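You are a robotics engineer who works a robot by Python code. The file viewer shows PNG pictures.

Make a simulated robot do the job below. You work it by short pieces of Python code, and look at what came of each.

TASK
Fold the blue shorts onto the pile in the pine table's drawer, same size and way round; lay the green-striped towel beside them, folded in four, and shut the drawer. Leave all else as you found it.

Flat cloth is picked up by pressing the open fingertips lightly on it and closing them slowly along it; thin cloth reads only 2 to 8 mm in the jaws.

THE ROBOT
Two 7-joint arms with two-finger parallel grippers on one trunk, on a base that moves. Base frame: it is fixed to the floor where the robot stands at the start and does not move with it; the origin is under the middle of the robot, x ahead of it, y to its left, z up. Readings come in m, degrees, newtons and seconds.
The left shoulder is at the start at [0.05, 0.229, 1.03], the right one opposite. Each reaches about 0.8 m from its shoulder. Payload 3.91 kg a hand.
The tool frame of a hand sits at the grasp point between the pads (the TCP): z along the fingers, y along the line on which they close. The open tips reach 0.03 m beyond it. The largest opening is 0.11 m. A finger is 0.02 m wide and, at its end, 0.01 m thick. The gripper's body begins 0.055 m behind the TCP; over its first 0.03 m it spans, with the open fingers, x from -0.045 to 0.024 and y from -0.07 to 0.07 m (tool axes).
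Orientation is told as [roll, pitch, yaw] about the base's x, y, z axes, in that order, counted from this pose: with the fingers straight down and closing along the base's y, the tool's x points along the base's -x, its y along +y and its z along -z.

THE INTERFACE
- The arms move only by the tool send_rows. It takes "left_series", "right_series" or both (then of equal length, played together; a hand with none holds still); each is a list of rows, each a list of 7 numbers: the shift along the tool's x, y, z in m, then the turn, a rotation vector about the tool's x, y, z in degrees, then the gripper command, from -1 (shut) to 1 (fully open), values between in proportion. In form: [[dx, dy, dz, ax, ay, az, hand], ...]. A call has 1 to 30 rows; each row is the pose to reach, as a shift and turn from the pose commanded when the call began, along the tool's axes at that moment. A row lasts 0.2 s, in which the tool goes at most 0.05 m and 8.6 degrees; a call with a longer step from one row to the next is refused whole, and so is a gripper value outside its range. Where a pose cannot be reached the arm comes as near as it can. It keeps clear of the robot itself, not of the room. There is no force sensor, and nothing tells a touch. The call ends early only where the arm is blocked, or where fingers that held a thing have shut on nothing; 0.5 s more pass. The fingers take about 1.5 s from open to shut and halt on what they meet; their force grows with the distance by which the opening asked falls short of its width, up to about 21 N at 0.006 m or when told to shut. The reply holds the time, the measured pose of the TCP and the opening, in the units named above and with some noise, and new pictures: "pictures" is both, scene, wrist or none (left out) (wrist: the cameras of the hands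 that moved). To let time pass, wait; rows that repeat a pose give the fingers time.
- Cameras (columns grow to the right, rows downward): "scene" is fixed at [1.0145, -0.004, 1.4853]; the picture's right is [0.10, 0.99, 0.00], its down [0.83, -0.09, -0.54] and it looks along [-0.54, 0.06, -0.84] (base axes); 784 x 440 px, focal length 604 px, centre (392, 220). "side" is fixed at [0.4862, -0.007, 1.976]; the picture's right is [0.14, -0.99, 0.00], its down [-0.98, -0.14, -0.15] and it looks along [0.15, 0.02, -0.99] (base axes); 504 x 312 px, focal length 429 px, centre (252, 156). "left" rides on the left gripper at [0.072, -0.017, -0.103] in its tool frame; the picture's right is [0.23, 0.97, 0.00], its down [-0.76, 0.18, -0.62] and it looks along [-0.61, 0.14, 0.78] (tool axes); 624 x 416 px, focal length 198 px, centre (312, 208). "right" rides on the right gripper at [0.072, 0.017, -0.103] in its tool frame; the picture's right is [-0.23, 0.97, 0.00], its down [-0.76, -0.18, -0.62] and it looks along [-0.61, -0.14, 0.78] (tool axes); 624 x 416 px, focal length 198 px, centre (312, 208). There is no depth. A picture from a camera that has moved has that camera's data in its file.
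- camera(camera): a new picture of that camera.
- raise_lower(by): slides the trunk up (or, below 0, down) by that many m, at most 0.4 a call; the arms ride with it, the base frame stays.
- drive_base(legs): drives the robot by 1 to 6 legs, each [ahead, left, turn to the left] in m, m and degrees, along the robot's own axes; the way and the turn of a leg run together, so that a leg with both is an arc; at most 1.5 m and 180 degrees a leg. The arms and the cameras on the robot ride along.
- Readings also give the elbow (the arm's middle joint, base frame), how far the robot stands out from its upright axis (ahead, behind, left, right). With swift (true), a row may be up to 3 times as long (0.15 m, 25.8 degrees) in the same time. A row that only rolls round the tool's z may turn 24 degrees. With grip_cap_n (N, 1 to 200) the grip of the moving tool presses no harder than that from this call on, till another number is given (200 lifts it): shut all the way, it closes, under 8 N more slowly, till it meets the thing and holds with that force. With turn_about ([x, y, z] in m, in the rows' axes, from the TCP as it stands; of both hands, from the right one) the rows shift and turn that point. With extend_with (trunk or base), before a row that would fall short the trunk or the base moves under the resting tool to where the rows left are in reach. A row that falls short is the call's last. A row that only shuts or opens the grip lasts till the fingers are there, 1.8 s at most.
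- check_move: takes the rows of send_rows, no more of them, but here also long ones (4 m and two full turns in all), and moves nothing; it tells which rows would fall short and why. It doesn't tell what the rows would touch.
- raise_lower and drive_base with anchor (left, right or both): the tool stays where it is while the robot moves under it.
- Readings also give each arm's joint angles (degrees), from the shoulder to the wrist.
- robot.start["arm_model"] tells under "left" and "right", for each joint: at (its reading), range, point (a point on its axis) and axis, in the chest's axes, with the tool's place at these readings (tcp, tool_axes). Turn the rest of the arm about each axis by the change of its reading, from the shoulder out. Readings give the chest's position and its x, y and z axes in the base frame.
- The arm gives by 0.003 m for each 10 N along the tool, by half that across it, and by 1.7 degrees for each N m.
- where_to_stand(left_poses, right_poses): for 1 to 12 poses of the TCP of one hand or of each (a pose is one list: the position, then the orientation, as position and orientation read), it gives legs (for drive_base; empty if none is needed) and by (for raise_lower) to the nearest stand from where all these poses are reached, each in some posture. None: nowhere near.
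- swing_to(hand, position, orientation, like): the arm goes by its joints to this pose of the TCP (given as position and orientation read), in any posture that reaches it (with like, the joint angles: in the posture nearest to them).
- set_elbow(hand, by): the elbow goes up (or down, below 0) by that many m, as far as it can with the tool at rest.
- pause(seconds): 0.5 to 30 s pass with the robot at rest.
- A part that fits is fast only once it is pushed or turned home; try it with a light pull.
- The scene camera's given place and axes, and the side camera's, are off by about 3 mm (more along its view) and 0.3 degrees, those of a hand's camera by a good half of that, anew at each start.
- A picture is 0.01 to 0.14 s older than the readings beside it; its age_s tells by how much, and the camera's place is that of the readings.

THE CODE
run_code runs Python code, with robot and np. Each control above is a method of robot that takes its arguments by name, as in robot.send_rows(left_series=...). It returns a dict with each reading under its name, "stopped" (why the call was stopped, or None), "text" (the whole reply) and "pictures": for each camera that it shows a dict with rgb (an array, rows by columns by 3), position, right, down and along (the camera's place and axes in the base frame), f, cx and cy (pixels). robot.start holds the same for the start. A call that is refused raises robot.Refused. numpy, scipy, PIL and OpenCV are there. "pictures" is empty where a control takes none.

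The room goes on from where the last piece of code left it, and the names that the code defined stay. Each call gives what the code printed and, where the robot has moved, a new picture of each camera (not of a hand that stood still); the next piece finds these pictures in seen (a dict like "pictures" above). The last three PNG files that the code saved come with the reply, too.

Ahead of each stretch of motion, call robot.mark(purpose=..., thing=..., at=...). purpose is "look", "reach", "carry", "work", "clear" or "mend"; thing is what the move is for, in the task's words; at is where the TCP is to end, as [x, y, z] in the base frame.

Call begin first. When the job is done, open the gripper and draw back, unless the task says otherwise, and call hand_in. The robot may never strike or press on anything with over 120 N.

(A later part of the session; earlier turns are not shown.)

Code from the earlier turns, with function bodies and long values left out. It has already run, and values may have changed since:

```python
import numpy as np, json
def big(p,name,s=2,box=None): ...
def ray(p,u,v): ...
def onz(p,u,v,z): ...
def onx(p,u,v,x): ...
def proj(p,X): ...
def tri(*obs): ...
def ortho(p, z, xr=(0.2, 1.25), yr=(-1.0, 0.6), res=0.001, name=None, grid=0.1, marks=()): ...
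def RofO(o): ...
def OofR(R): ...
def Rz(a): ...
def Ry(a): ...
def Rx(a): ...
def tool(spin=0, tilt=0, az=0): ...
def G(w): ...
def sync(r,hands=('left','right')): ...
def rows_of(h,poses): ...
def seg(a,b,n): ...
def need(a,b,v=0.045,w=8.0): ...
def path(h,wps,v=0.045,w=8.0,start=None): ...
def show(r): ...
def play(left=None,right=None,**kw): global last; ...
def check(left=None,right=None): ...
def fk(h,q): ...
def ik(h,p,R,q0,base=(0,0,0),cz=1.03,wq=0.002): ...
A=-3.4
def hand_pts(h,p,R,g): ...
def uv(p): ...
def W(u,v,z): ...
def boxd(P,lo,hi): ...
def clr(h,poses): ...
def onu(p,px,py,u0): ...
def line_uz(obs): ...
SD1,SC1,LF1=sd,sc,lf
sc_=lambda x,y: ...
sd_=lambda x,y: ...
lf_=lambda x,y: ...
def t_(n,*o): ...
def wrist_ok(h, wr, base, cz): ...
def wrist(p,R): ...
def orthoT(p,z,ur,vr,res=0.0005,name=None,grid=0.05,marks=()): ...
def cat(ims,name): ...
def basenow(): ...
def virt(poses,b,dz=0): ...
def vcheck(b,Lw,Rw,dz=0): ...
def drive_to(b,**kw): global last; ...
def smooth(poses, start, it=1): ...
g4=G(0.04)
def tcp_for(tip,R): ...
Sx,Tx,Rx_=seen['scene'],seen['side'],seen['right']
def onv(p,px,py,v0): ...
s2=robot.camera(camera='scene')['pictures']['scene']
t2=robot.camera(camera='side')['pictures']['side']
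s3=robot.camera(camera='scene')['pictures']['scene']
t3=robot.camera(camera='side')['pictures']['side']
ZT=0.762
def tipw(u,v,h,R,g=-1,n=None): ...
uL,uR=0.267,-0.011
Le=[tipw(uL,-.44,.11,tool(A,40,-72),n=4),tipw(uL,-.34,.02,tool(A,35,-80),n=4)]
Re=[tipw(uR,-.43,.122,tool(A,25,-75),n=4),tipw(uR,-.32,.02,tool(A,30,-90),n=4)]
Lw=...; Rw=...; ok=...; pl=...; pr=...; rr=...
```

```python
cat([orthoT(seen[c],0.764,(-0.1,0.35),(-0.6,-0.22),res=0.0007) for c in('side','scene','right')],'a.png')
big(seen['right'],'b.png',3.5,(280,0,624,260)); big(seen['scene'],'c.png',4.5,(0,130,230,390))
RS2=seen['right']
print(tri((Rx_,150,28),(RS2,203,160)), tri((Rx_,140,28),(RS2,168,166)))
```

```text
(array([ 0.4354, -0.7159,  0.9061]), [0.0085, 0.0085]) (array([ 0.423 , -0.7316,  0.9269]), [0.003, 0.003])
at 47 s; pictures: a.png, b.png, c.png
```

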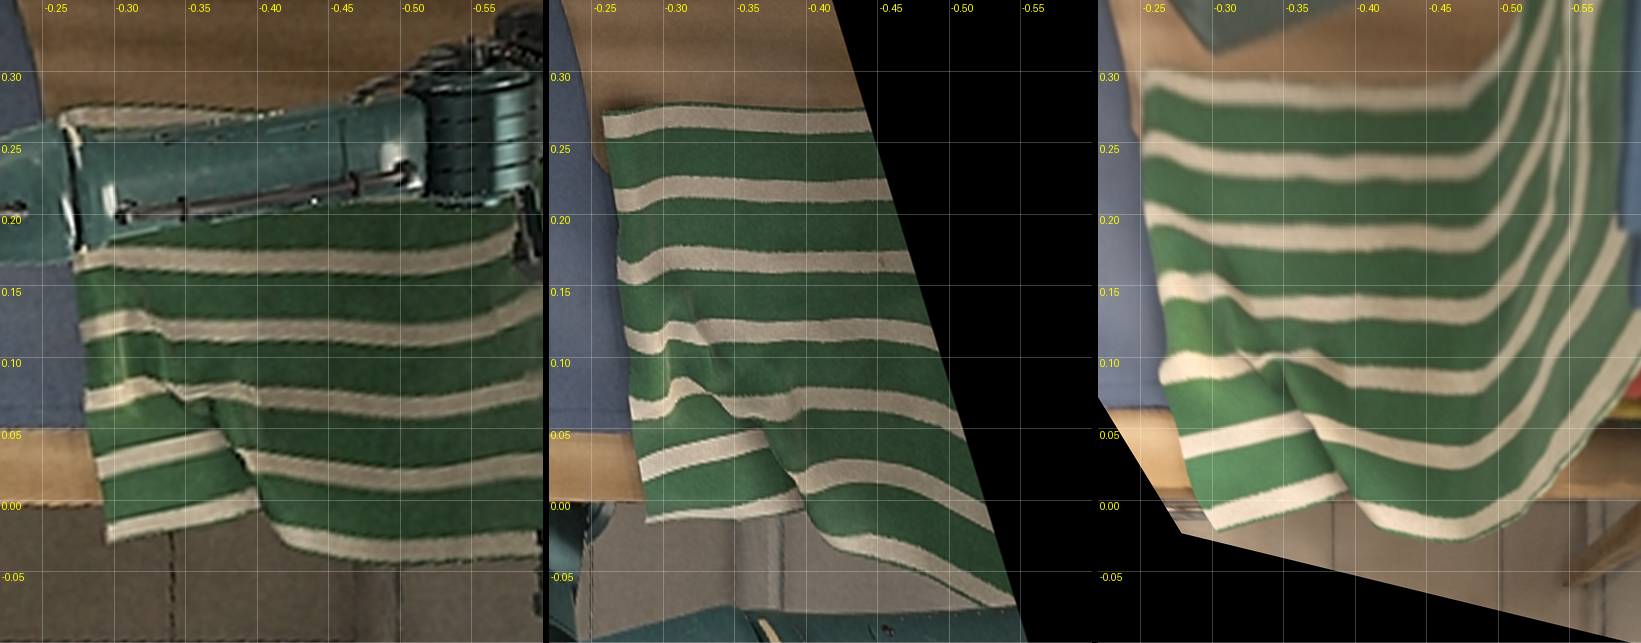

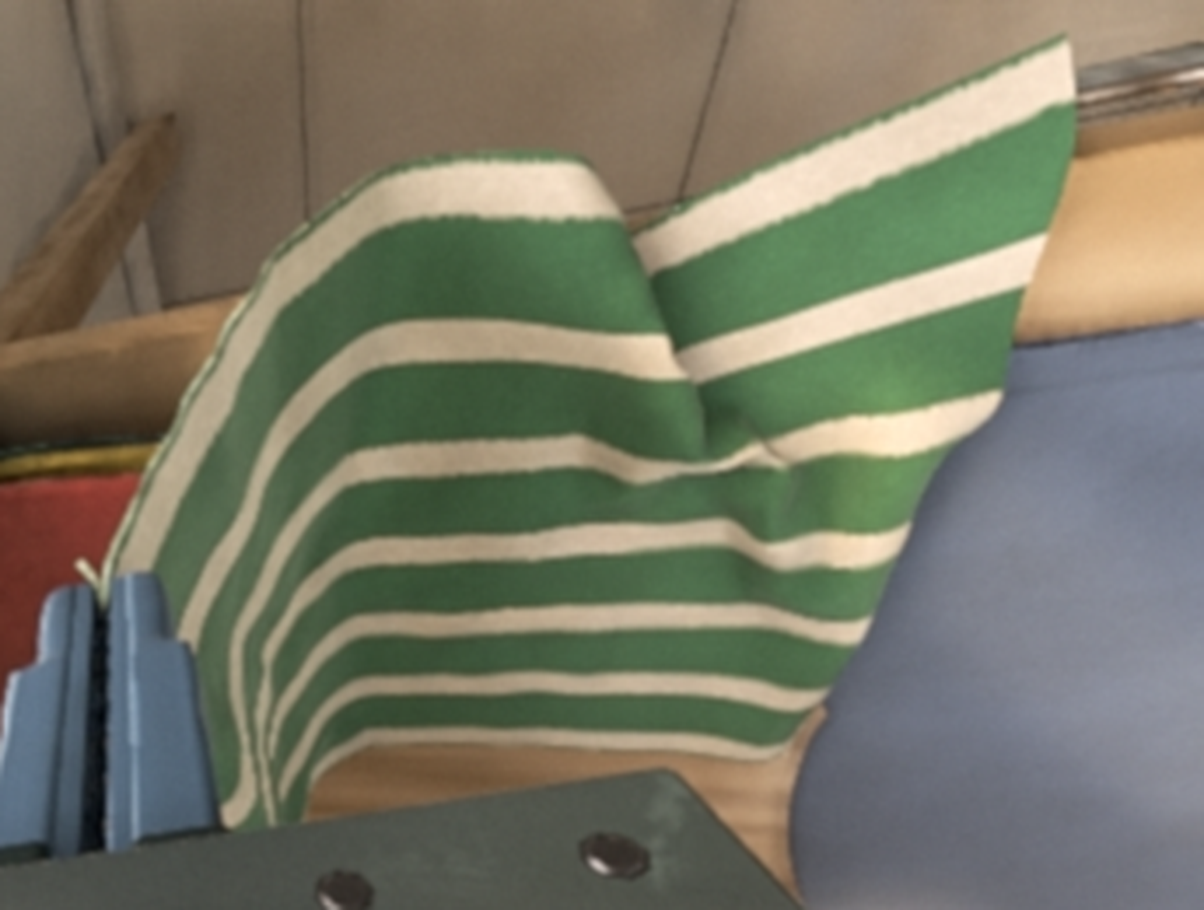

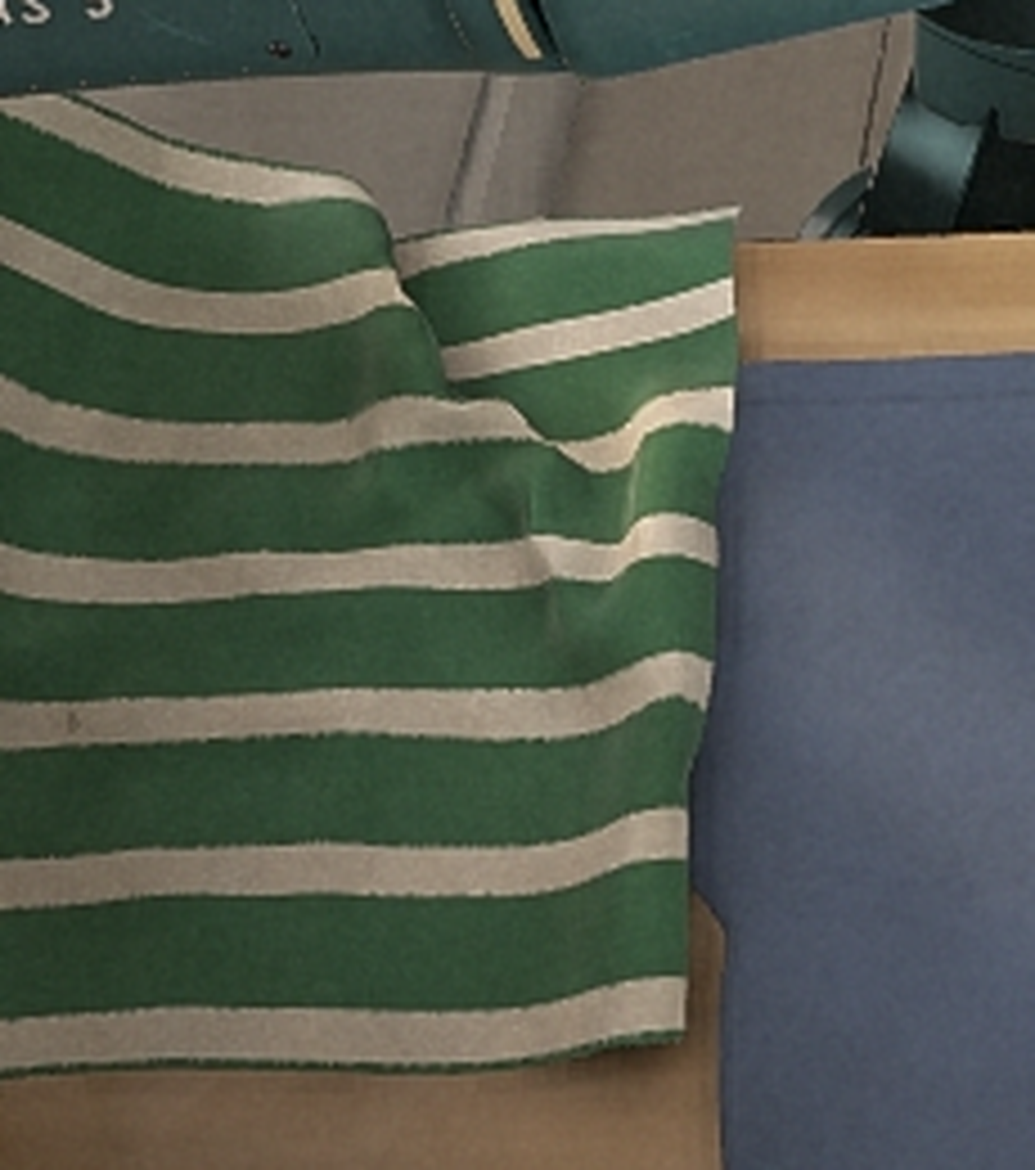

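```python
Lw=[tipw(uL,-.545,.285,tool(A,48,-65),n=4)];Rw=[tipw(uR,-.545,.307,tool(A,18,-60),n=4)]
pl=path('left',Lw);pr=path('right',Rw)
rr=check(left=pl,right=pr)
if 'every row' in rr['text']:
    robot.mark(purpose='mend',thing='the green-striped towel',at=pr[-1][0].tolist())
    r=play(left=pl,right=pr)
    s_=robot.camera(camera='scene')['pictures']['scene']; t__=robot.camera(camera='side')['pictures']['side']; r_=robot.camera(camera='right')['pictures']['right']
    cat([orthoT(c,0.764,(-0.1,0.35),(-0.6,-0.22),res=0.0007) for c in(t__,s_,r_)],'a.png')
```

```text
every row is in reach
t 49.4 stopped None base [0.1606, -0.1211, -32.8] chest [0.1646, -0.1216, 1.0316]
  left [0.6927, -0.5396, 1.0668] [-44.3, -20.7, 5.0] w 0.0025 err [-0.0006  0.0001 -0.0003] q [107.1, 2.5, -88.1, 50.4, 86.1, -57.2, 82.1] el [0.5761, -0.1251, 1.1241]
  right [0.4202, -0.5356, 1.0979] [-15.2, -9.9, -2.3] w 0.0023 err [-0.0004 -0.0002  0.0004] q [132.5, 42.2, -98.3, 100.5, -73.7, 102.6, -153.5] el [0.1269, -0.6019, 1.1939]
at 50 s; pictures: scene, right, left, side, a.png
```

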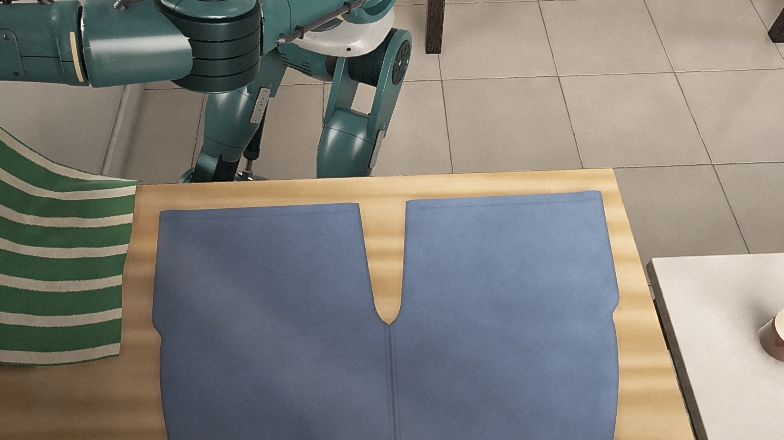

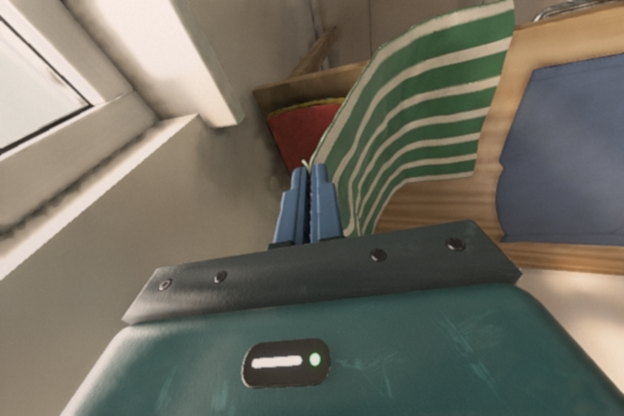

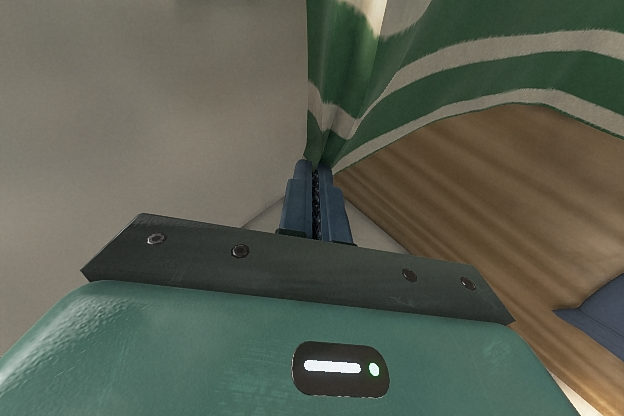

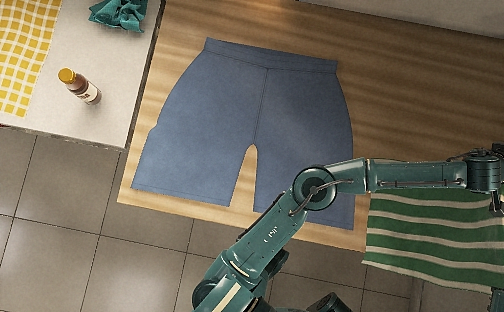

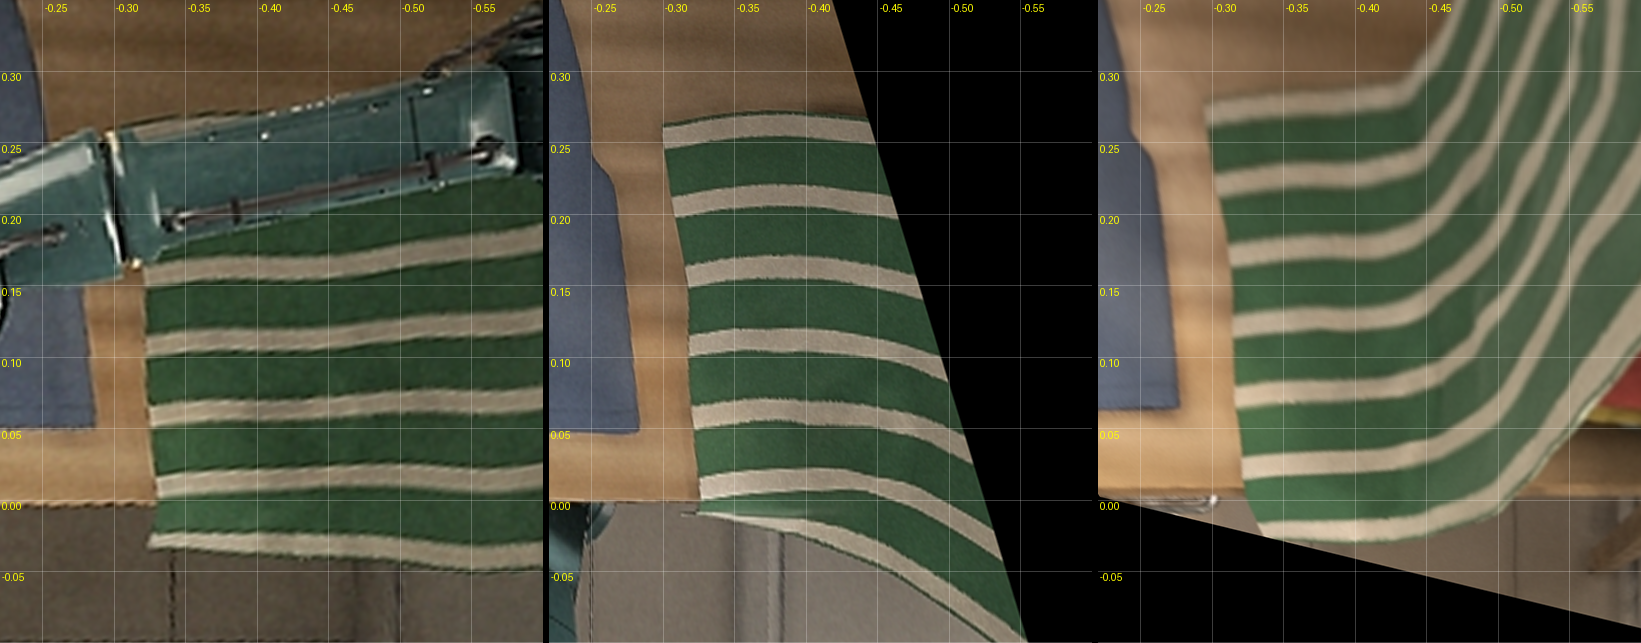

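```python
Lw=[tipw(.267,-.545,.205,tool(A,45,-65),n=3),tipw(.260,-.445,.125,tool(A,40,-72),n=4),tipw(.252,-.345,.035,tool(A,35,-80),n=4)]
Rw=[tipw(-.011,-.555,.205,tool(A,18,-60),n=3),tipw(-.018,-.465,.125,tool(A,24,-75),n=4),tipw(-.025,-.368,.035,tool(A,30,-90),n=4)]
pl=path('left',Lw);pr=path('right',Rw)
rr=check(left=pl,right=pr)
def look(cams,z,ur,vr,res=0.0007,name='a.png',marks=()):
    P={c:robot.camera(camera=c)['pictures'][c] for c in cams}
    cat([orthoT(P[c],z,ur,vr,res=res,marks=marks) for c in cams],name); return P
if 'every row' in rr['text']:
    robot.mark(purpose='work',thing='the green-striped towel',at=pr[-1][0].tolist())
    r=play(left=pl,right=pr)
    PP=look(('side','scene','right'),0.764,(-0.1,0.35),(-0.6,-0.22))
```

```text
every row is in reach
t 53.1 stopped None base [0.1606, -0.1211, -32.8] chest [0.1645, -0.1215, 1.0317]
  left [0.6968, -0.3418, 0.8213] [-34.1, -7.7, -1.1] w 0.0025 err [ 0.0002  0.0006 -0.0003] q [89.3, 39.9, -98.8, 93.5, 83.4, -46.3, 86.0] el [0.642, 0.06, 1.0261]
  right [0.4219, -0.351, 0.8231] [-29.8, -1.7, -2.8] w 0.0023 err [ 0.0002 -0.0001  0.0001] q [107.5, 4.9, -112.6, 116.9, -90.9, 92.6, -101.3] el [0.3268, -0.5101, 1.1178]
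at 53 s; pictures: scene, right, left, side, a.png
```

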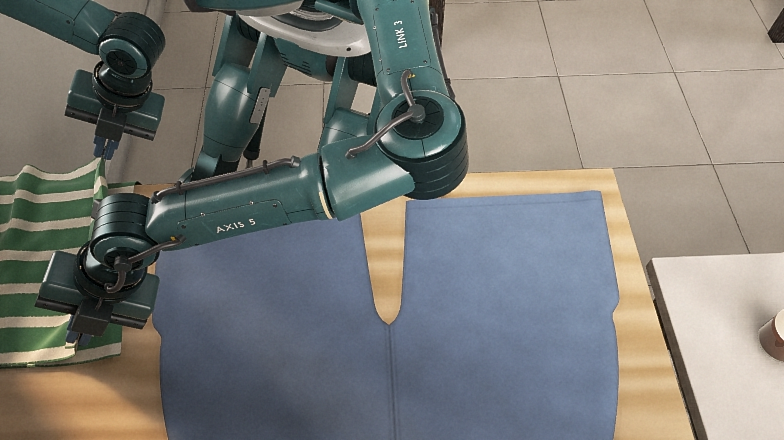

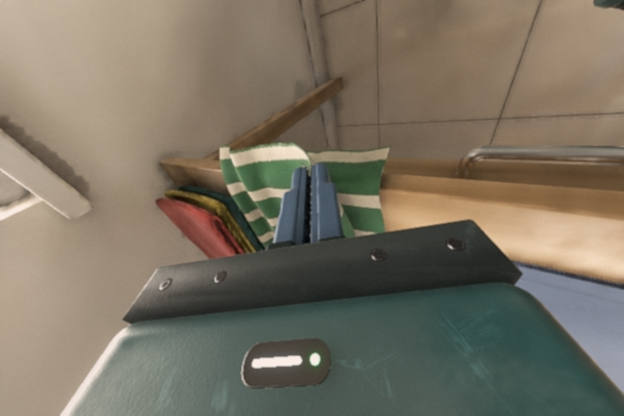

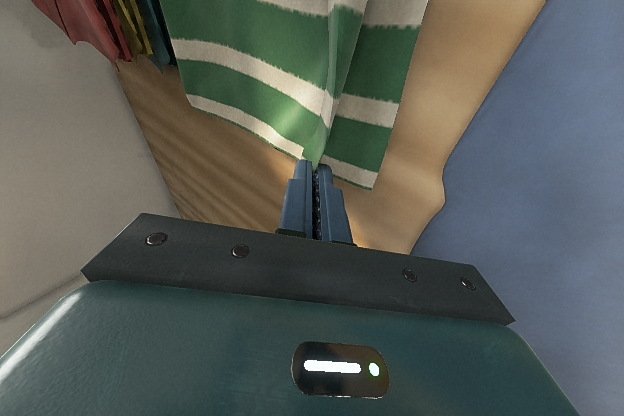

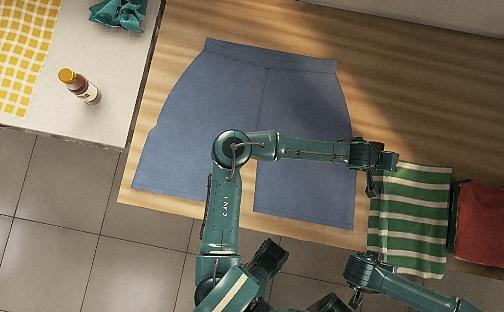

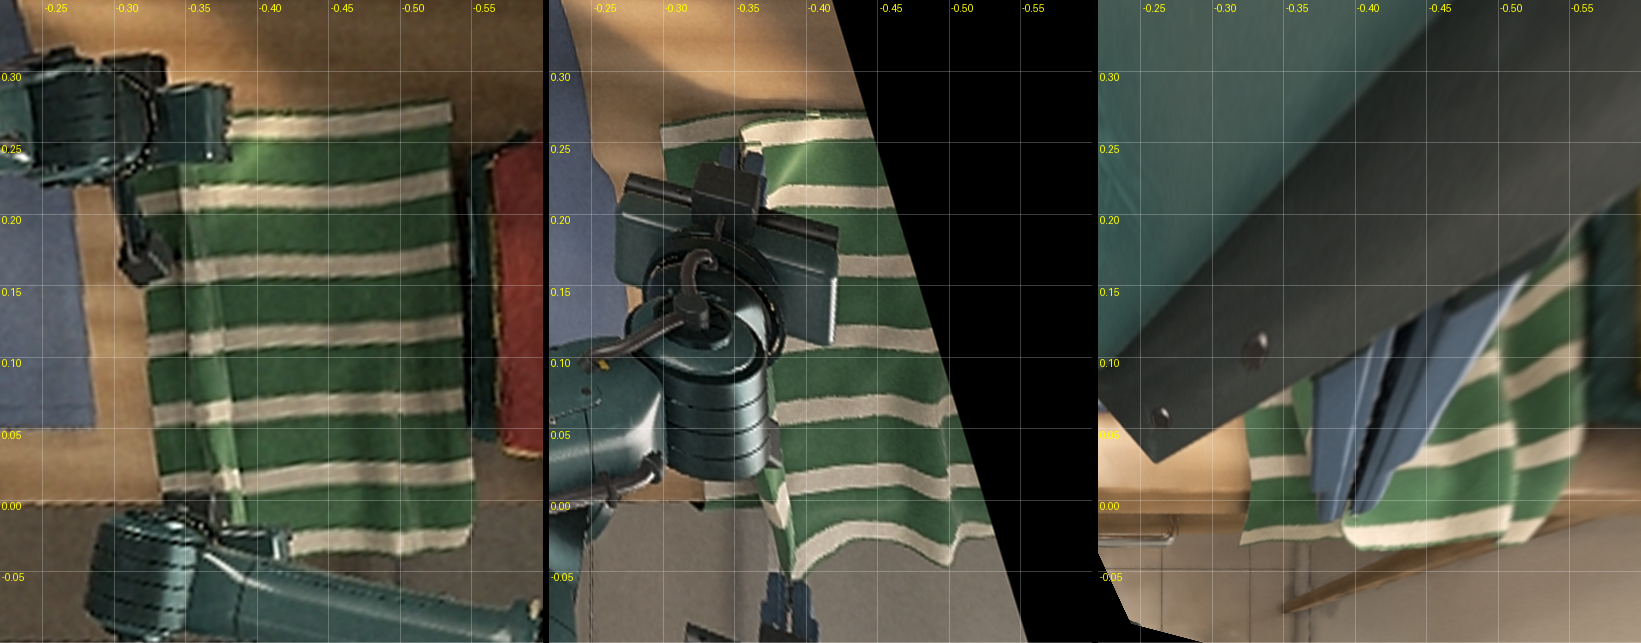

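```python
big(PP['side'],'a.png',8,(340,140,470,295)); big(PP['scene'],'b.png',5,(0,130,200,380)); big(robot.camera(camera='left')['pictures']['left'],'c.png',4,(160,0,460,230))
```

```text
at 53 s; pictures: a.png, b.png, c.png
```

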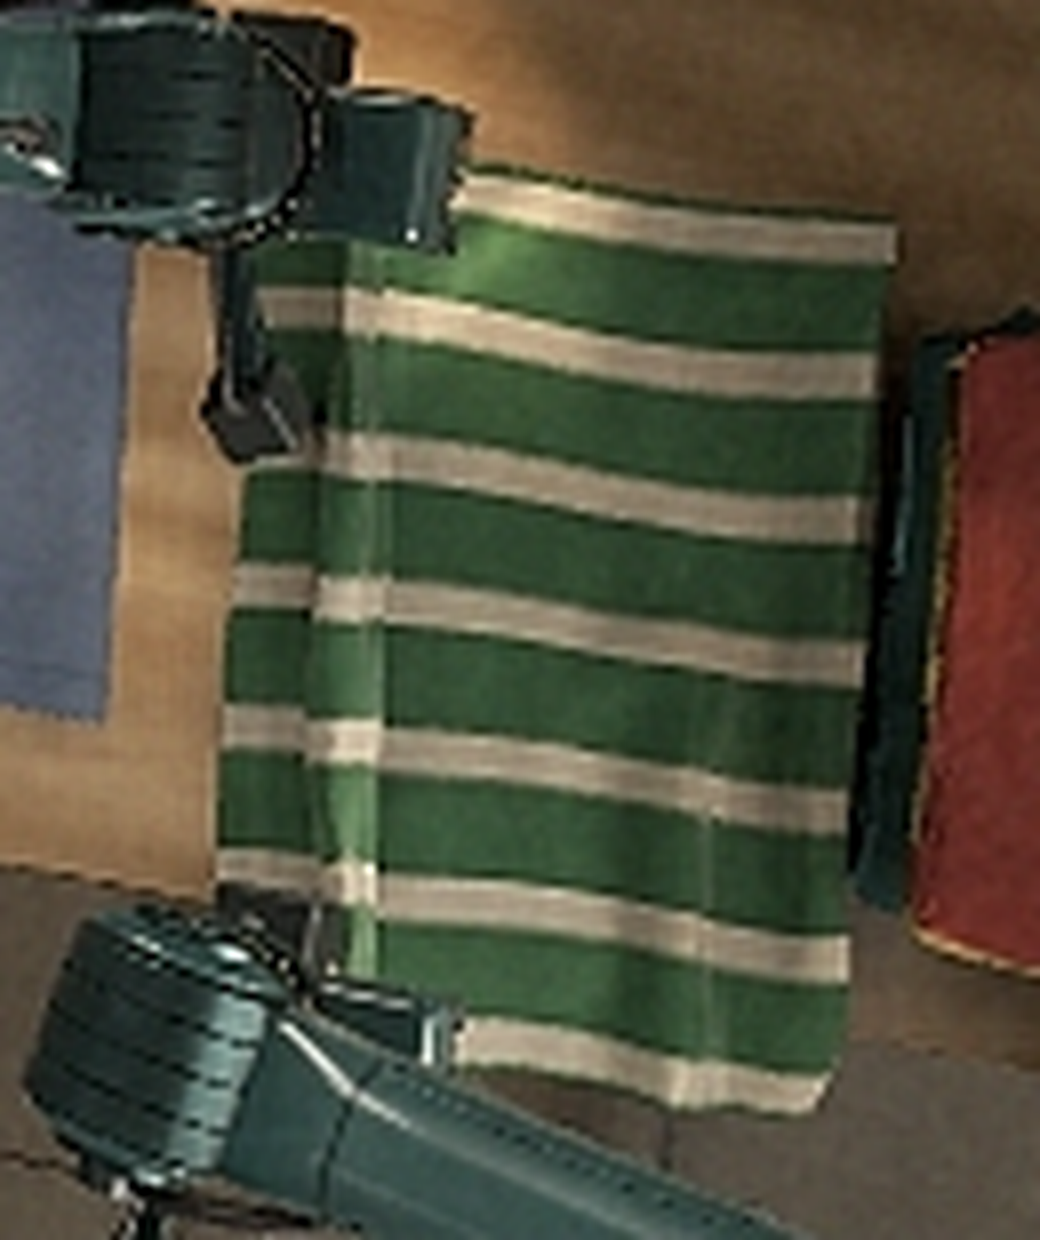

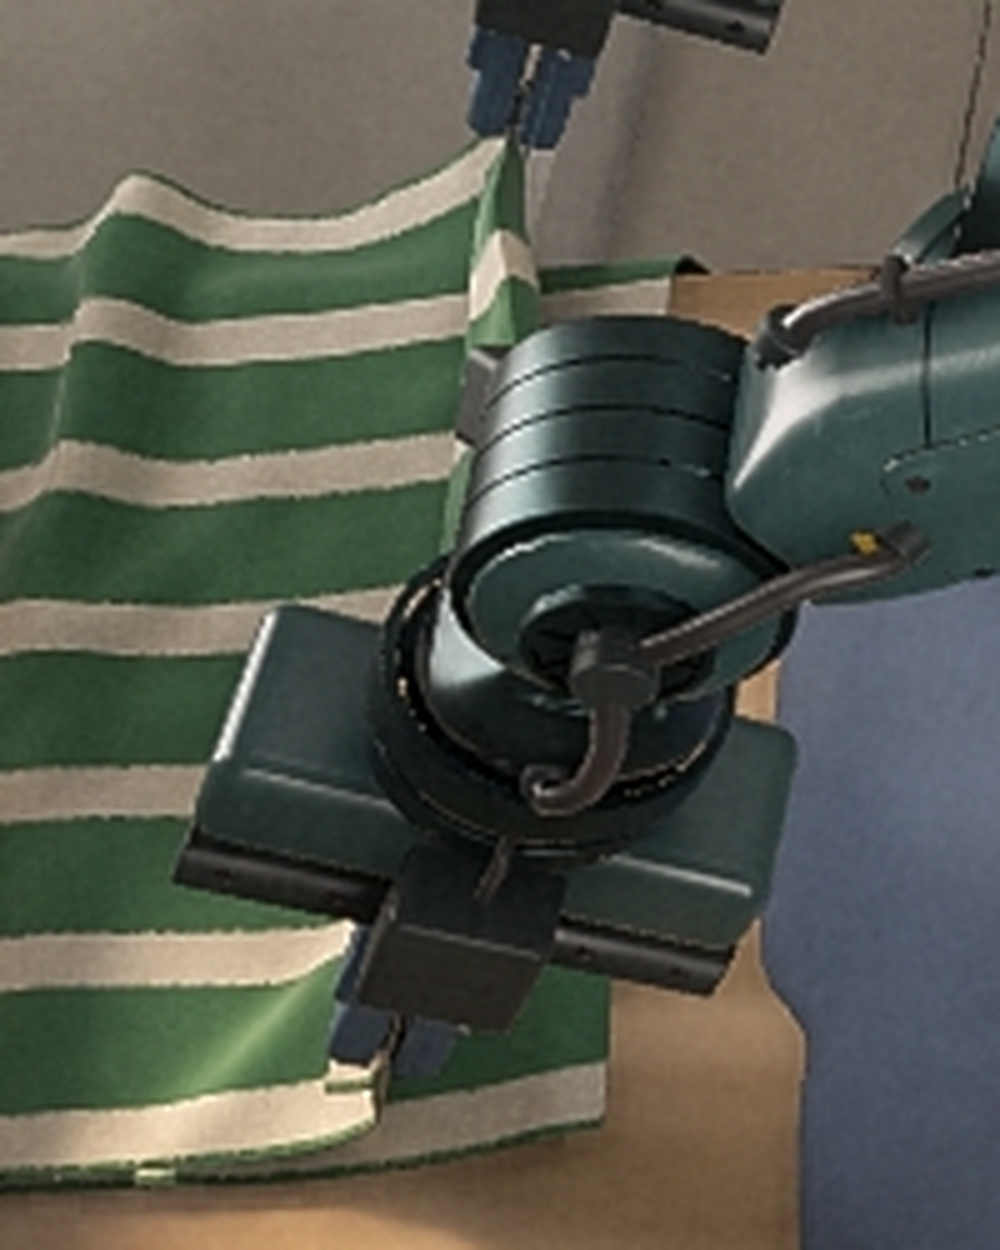

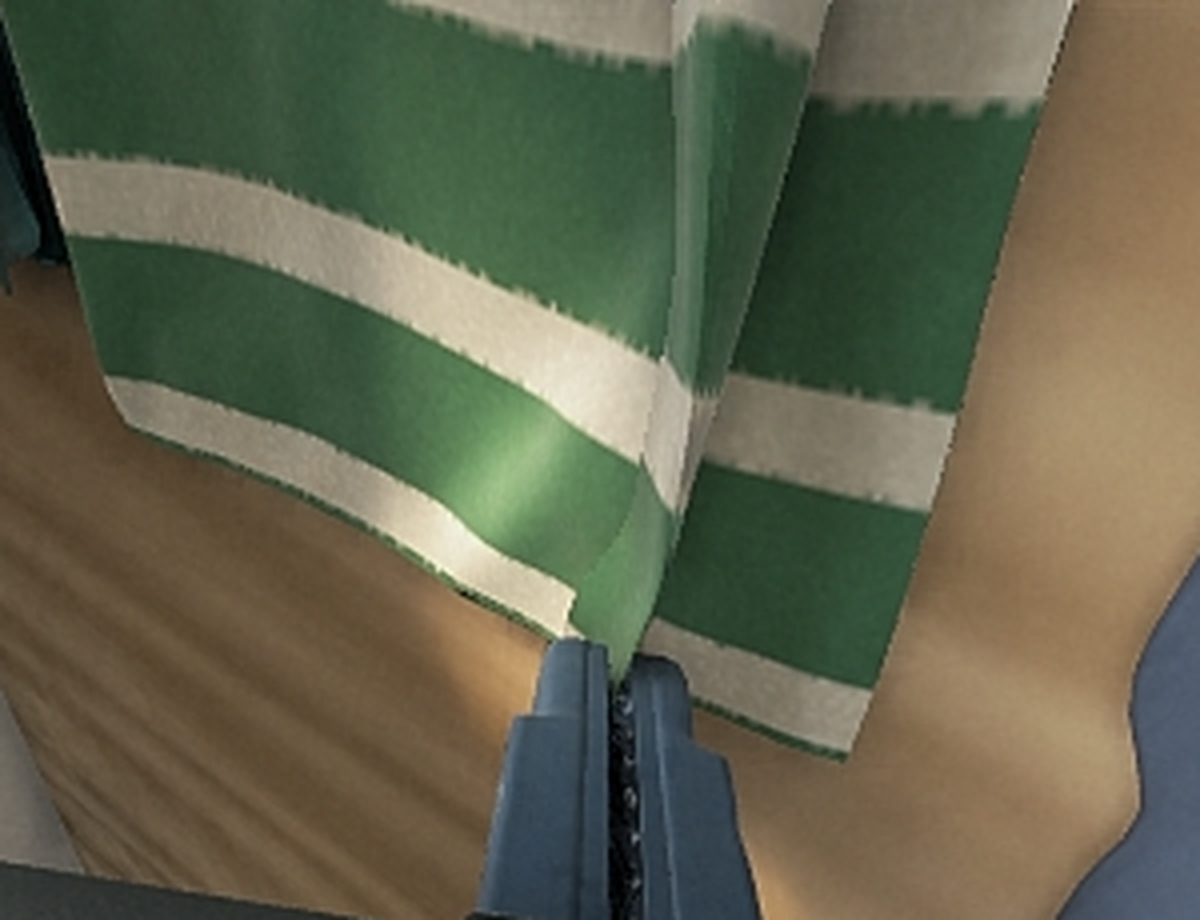

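```python
RLe,RRe=tool(A,35,-80),tool(A,30,-90); g3=G(0.032)
Lw=[tipw(.251,-.322,.035,RLe,n=2),tipw(.251,-.326,.019,RLe,n=1),tipw(.251,-.326,.019,RLe,g3,n=1),tipw(.249,-.305,.05,RLe,g3,n=2),tipw(.26,-.25,.13,tool(A,30,-60),g4,n=3)]
Rw=[tipw(-.025,-.343,.035,RRe,n=2),tipw(-.025,-.347,.017,RRe,n=1),tipw(-.025,-.347,.017,RRe,g3,n=1),tipw(-.025,-.326,.05,RRe,g3,n=2),tipw(0.03,-.30,.13,tool(A,18,-70),g4,n=3)]
pl=path('left',Lw);pr=path('right',Rw)
rr=check(left=pl,right=pr)
if 'every row' in rr['text']:
    robot.mark(purpose='work',thing='the green-striped towel',at=pr[2][0].tolist())
    r=play(left=pl[:3],right=pr[:3])
    robot.mark(purpose='clear',thing='the green-striped towel',at=pr[-1][0].tolist())
    r=play(left=pl[3:],right=pr[3:])
    PP=look(('side','scene','left'),0.766,(-0.1,0.35),(-0.6,-0.22))
```

```text
every row is in reach
t 54.3 stopped None base [0.1607, -0.1211, -32.8] chest [0.1641, -0.1214, 1.0325]
  left [0.6977, -0.3222, 0.8056] [-34.1, -7.7, -1.0] w 0.0025 err [0.001  0.0012 0.    ] q [87.4, 43.1, -99.2, 96.0, 81.6, -44.7, 85.7] el [0.64, 0.0767, 1.0179]
  right [0.4227, -0.3304, 0.8052] [-29.8, -1.7, -2.8] w 0.0023 err [-0.0003 -0.0005  0.0002] q [105.8, 0.2, -113.9, 114.8, -91.2, 91.2, -98.4] el [0.342, -0.4899, 1.109]
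t 57.3 stopped None base [0.1607, -0.1211, -32.8] chest [0.1643, -0.1218, 1.0316]
  left [0.7066, -0.2519, 0.918] [-25.6, -16.1, 0.3] w 0.0399 err [0.0009 0.0001 0.    ] q [103.1, 52.4, -97.0, 107.4, 83.5, -64.7, 87.7] el [0.6271, 0.129, 1.0751]
  right [0.4772, -0.2925, 0.9198] [-16.6, -7.0, -2.3] w 0.0403 err [-0.0003  0.     -0.0007] q [112.7, 4.3, -96.6, 106.8, -81.8, 92.4, -109.7] el [0.32, -0.5009, 1.1491]
at 57 s; pictures: scene, right, left, side, a.png
```

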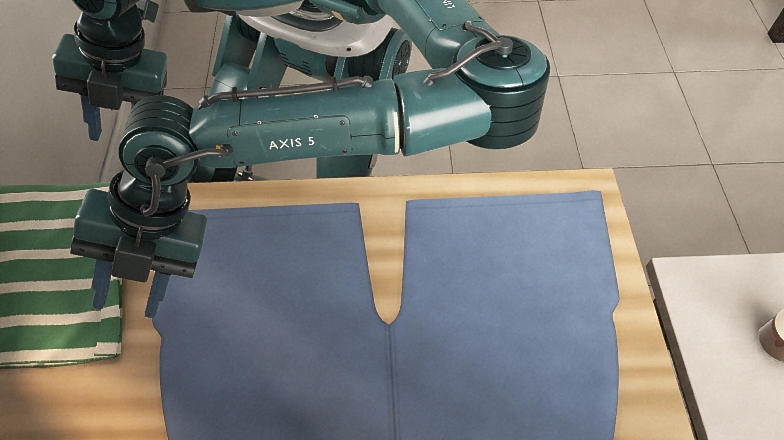

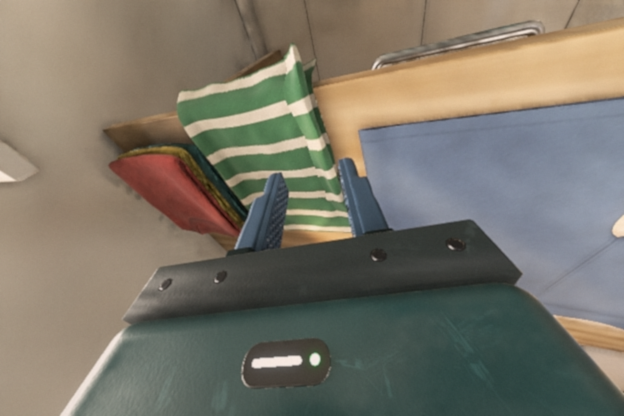

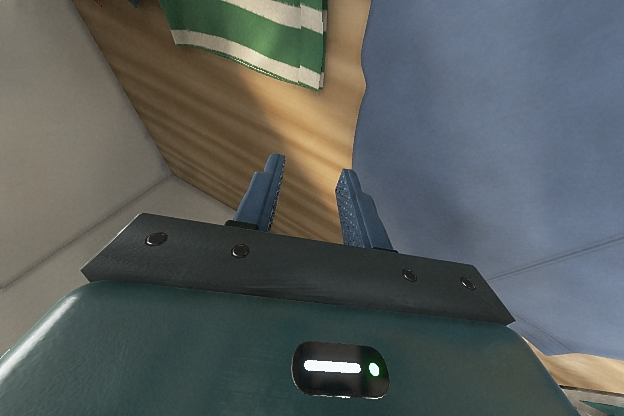

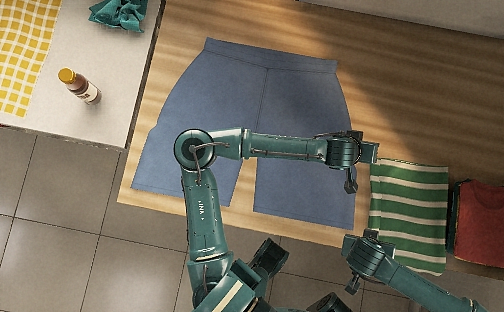

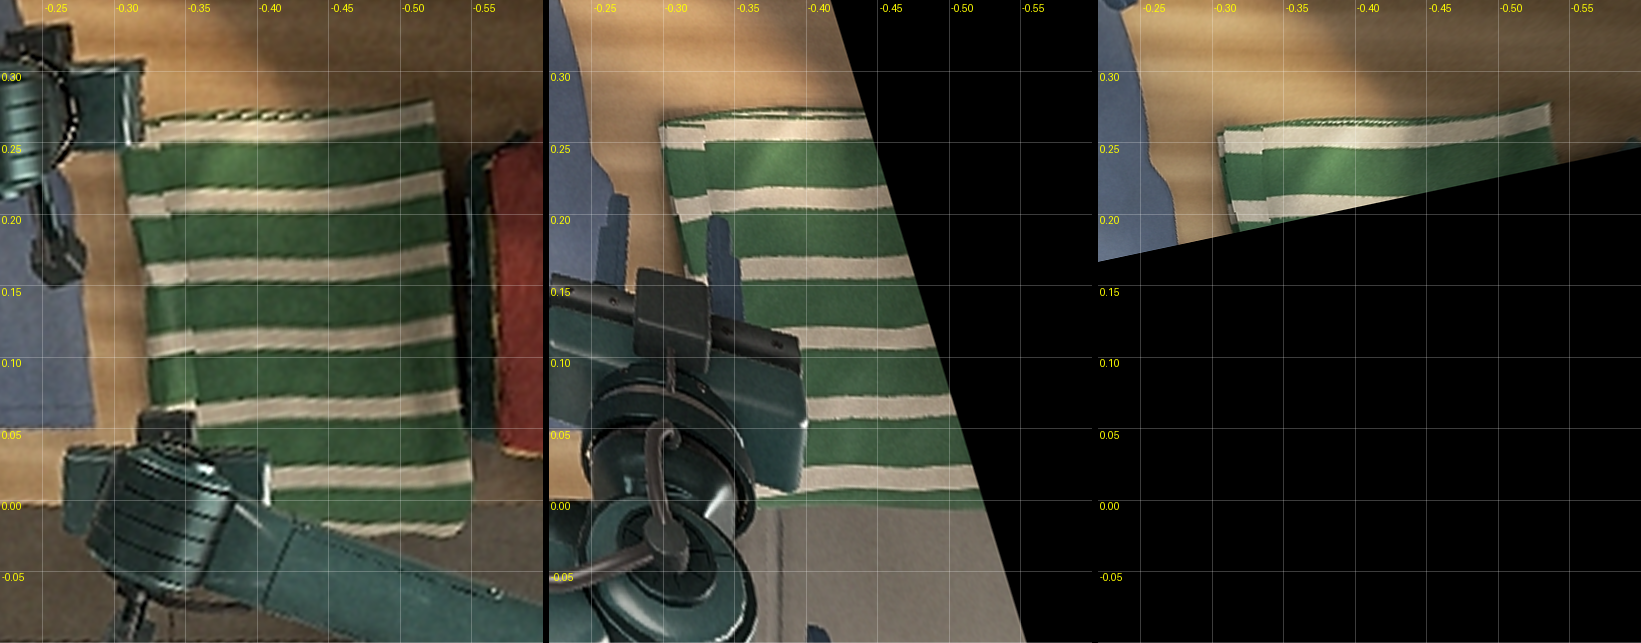

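```python
big(PP['left'],'a.png',6,(160,0,360,110)); big(seen['right'],'b.png',6,(165,30,385,245)); big(PP['scene'],'c.png',7,(0,260,170,385))
```

```text
at 57 s; pictures: a.png, b.png, c.png
```

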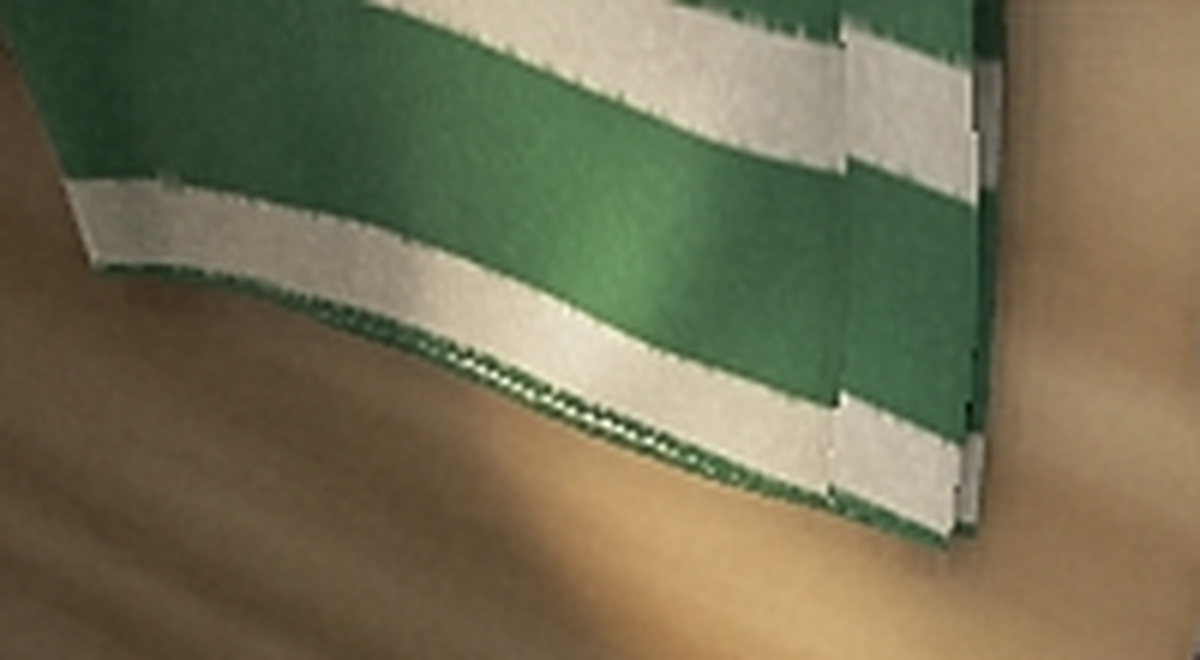

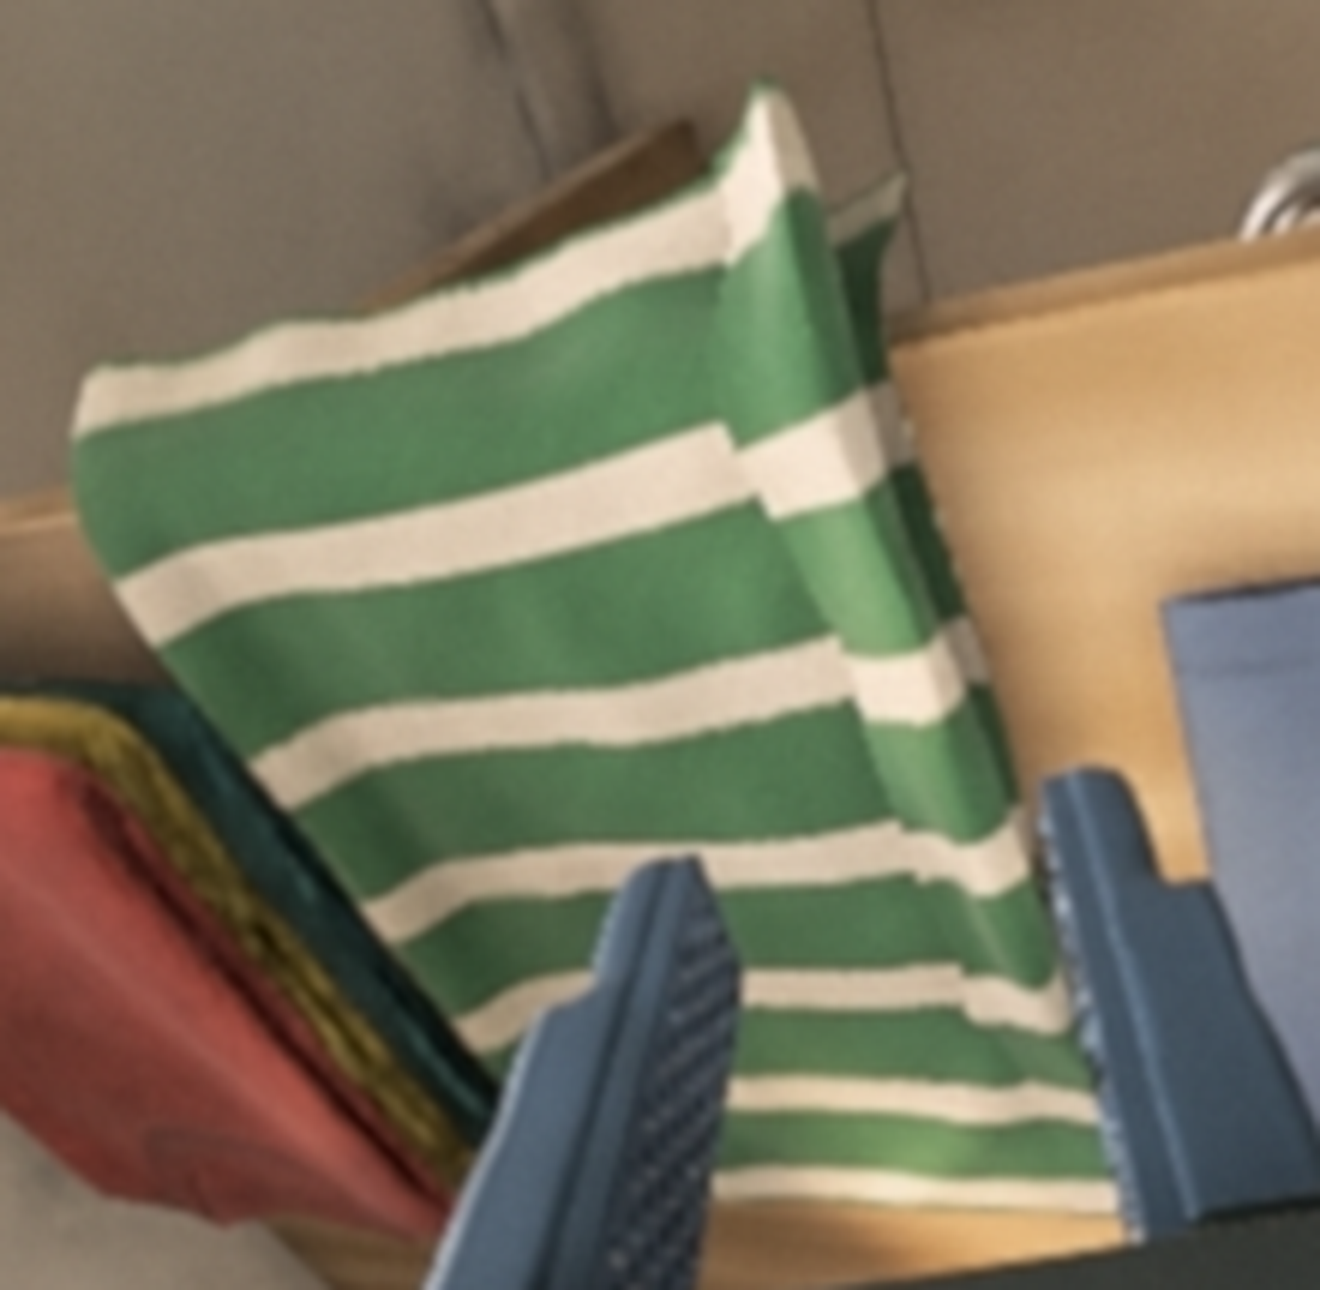

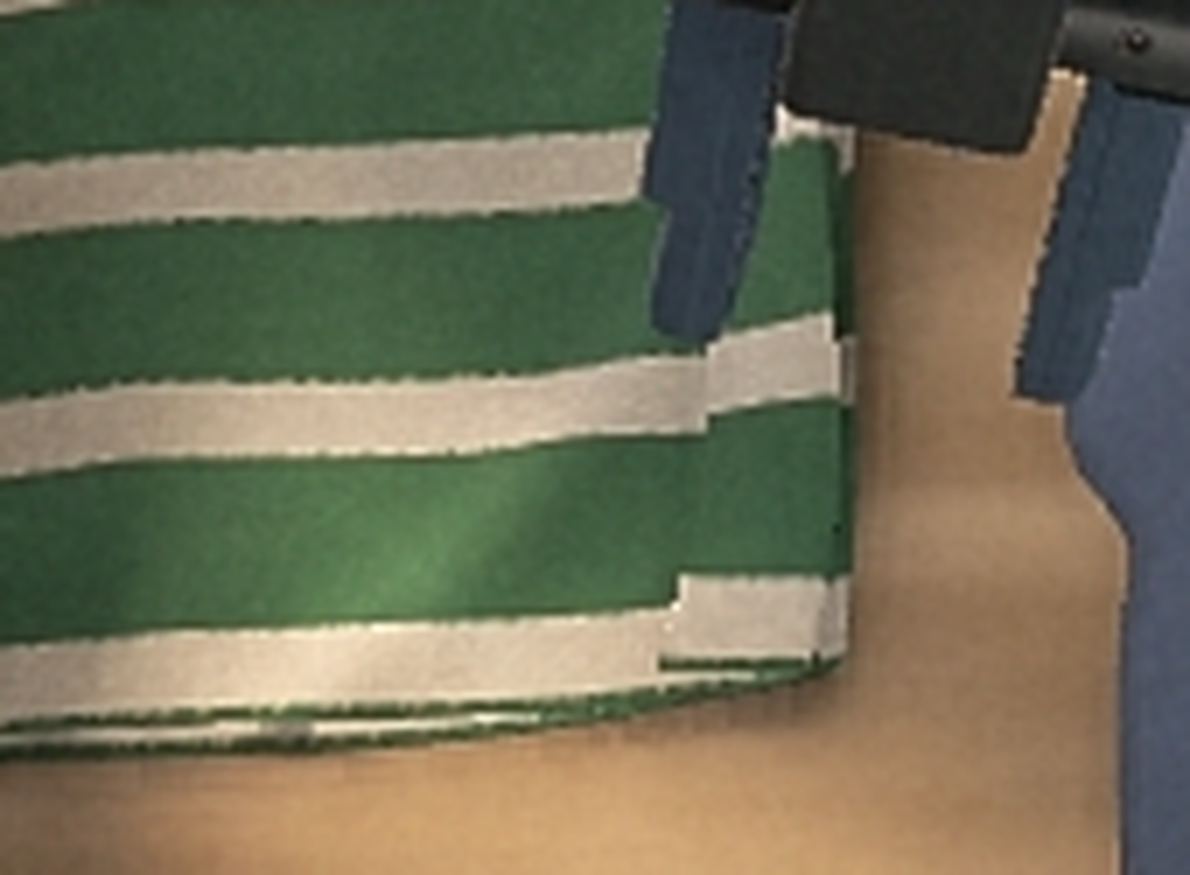

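```python
def bluemask(I):
    a=np.asarray(I).astype(float); return (a[...,2]>a[...,0]+8)&(a[...,2]>a[...,1]+4)
def outline(p,z,us,ur=(-0.1,0.6),vr=(-0.35,0.40)):
    I=orthoT(p,z,ur,vr,res=0.001,grid=10); m=bluemask(I); out=[]
    for u in us:
        row=m[int((ur[1]-u)/0.001)]; idx=np.where(np.convolve(row,np.ones(5),'same')>=3)[0]
        out.append((u,round(vr[1]-idx.min()*.001,3),round(vr[1]-idx.max()*.001,3)) if len(idx) else (u,None,None))
    return out
us=[.06,.08,.12,.18,.22,.26,.3,.36,.42,.46,.49,.51]
print('side ',outline(t3,.767,us)); print('side0',outline(SD1,.767,us)); print('scene',outline(s3,.767,us[:8]))
orthoT(SD1,.767,(0,.58),(-.33,.40),res=.0005,name='a.png')
```

```text
side  [(0.06, np.float64(0.345), np.float64(-0.282)), (0.08, np.float64(0.343), np.float64(-0.28)), (0.12, np.float64(0.34), np.float64(-0.276)), (0.18, np.float64(0.335), np.float64(-0.269)), (0.22, np.float64(0.327), np.float64(-0.263)), (0.26, np.float64(0.315), np.float64(0.057)), (0.3, np.float64(0.308), np.float64(-0.072)), (0.36, np.float64(0.291), np.float64(-0.195)), (0.42, np.float64(0.266), np.float64(-0.164)), (0.46, np.float64(0.246), np.float64(-0.143)), (0.49, np.float64(0.231), np.float64(-0.101)), (0.51, np.float64(0.231), np.float64(-0.081))]
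side0 [(0.06, np.float64(0.346), np.float64(-0.282)), (0.08, np.float64(0.343), np.float64(-0.28)), (0.12, np.float64(0.341), np.float64(-0.276)), (0.18, np.float64(0.335), np.float64(-0.103)), (0.22, np.float64(0.328), np.float64(-0.105)), (0.26, np.float64(0.315), np.float64(-0.117)), (0.3, np.float64(0.309), np.float64(-0.106)), (0.36, np.float64(0.292), np.float64(-0.216)), (0.42, np.float64(0.266), np.float64(-0.168)), (0.46, np.float64(0.246), np.float64(-0.162)), (0.49, np.float64(0.231), np.float64(-0.089)), (0.51, np.float64(0.231), np.float64(-0.092))]
scene [(0.06, np.float64(0.353), np.float64(-0.279)), (0.08, np.float64(0.351), np.float64(-0.277)), (0.12, np.float64(0.348), np.float64(-0.273)), (0.18, np.float64(0.343), np.float64(-0.267)), (0.22, np.float64(0.336), np.float64(-0.262)), (0.26, np.float64(0.323), np.float64(-0.245)), (0.3, np.float64(0.316), np.float64(-0.239)), (0.36, np.float64(0.299), np.float64(-0.22))]
at 57 s; pictures: a.png
```

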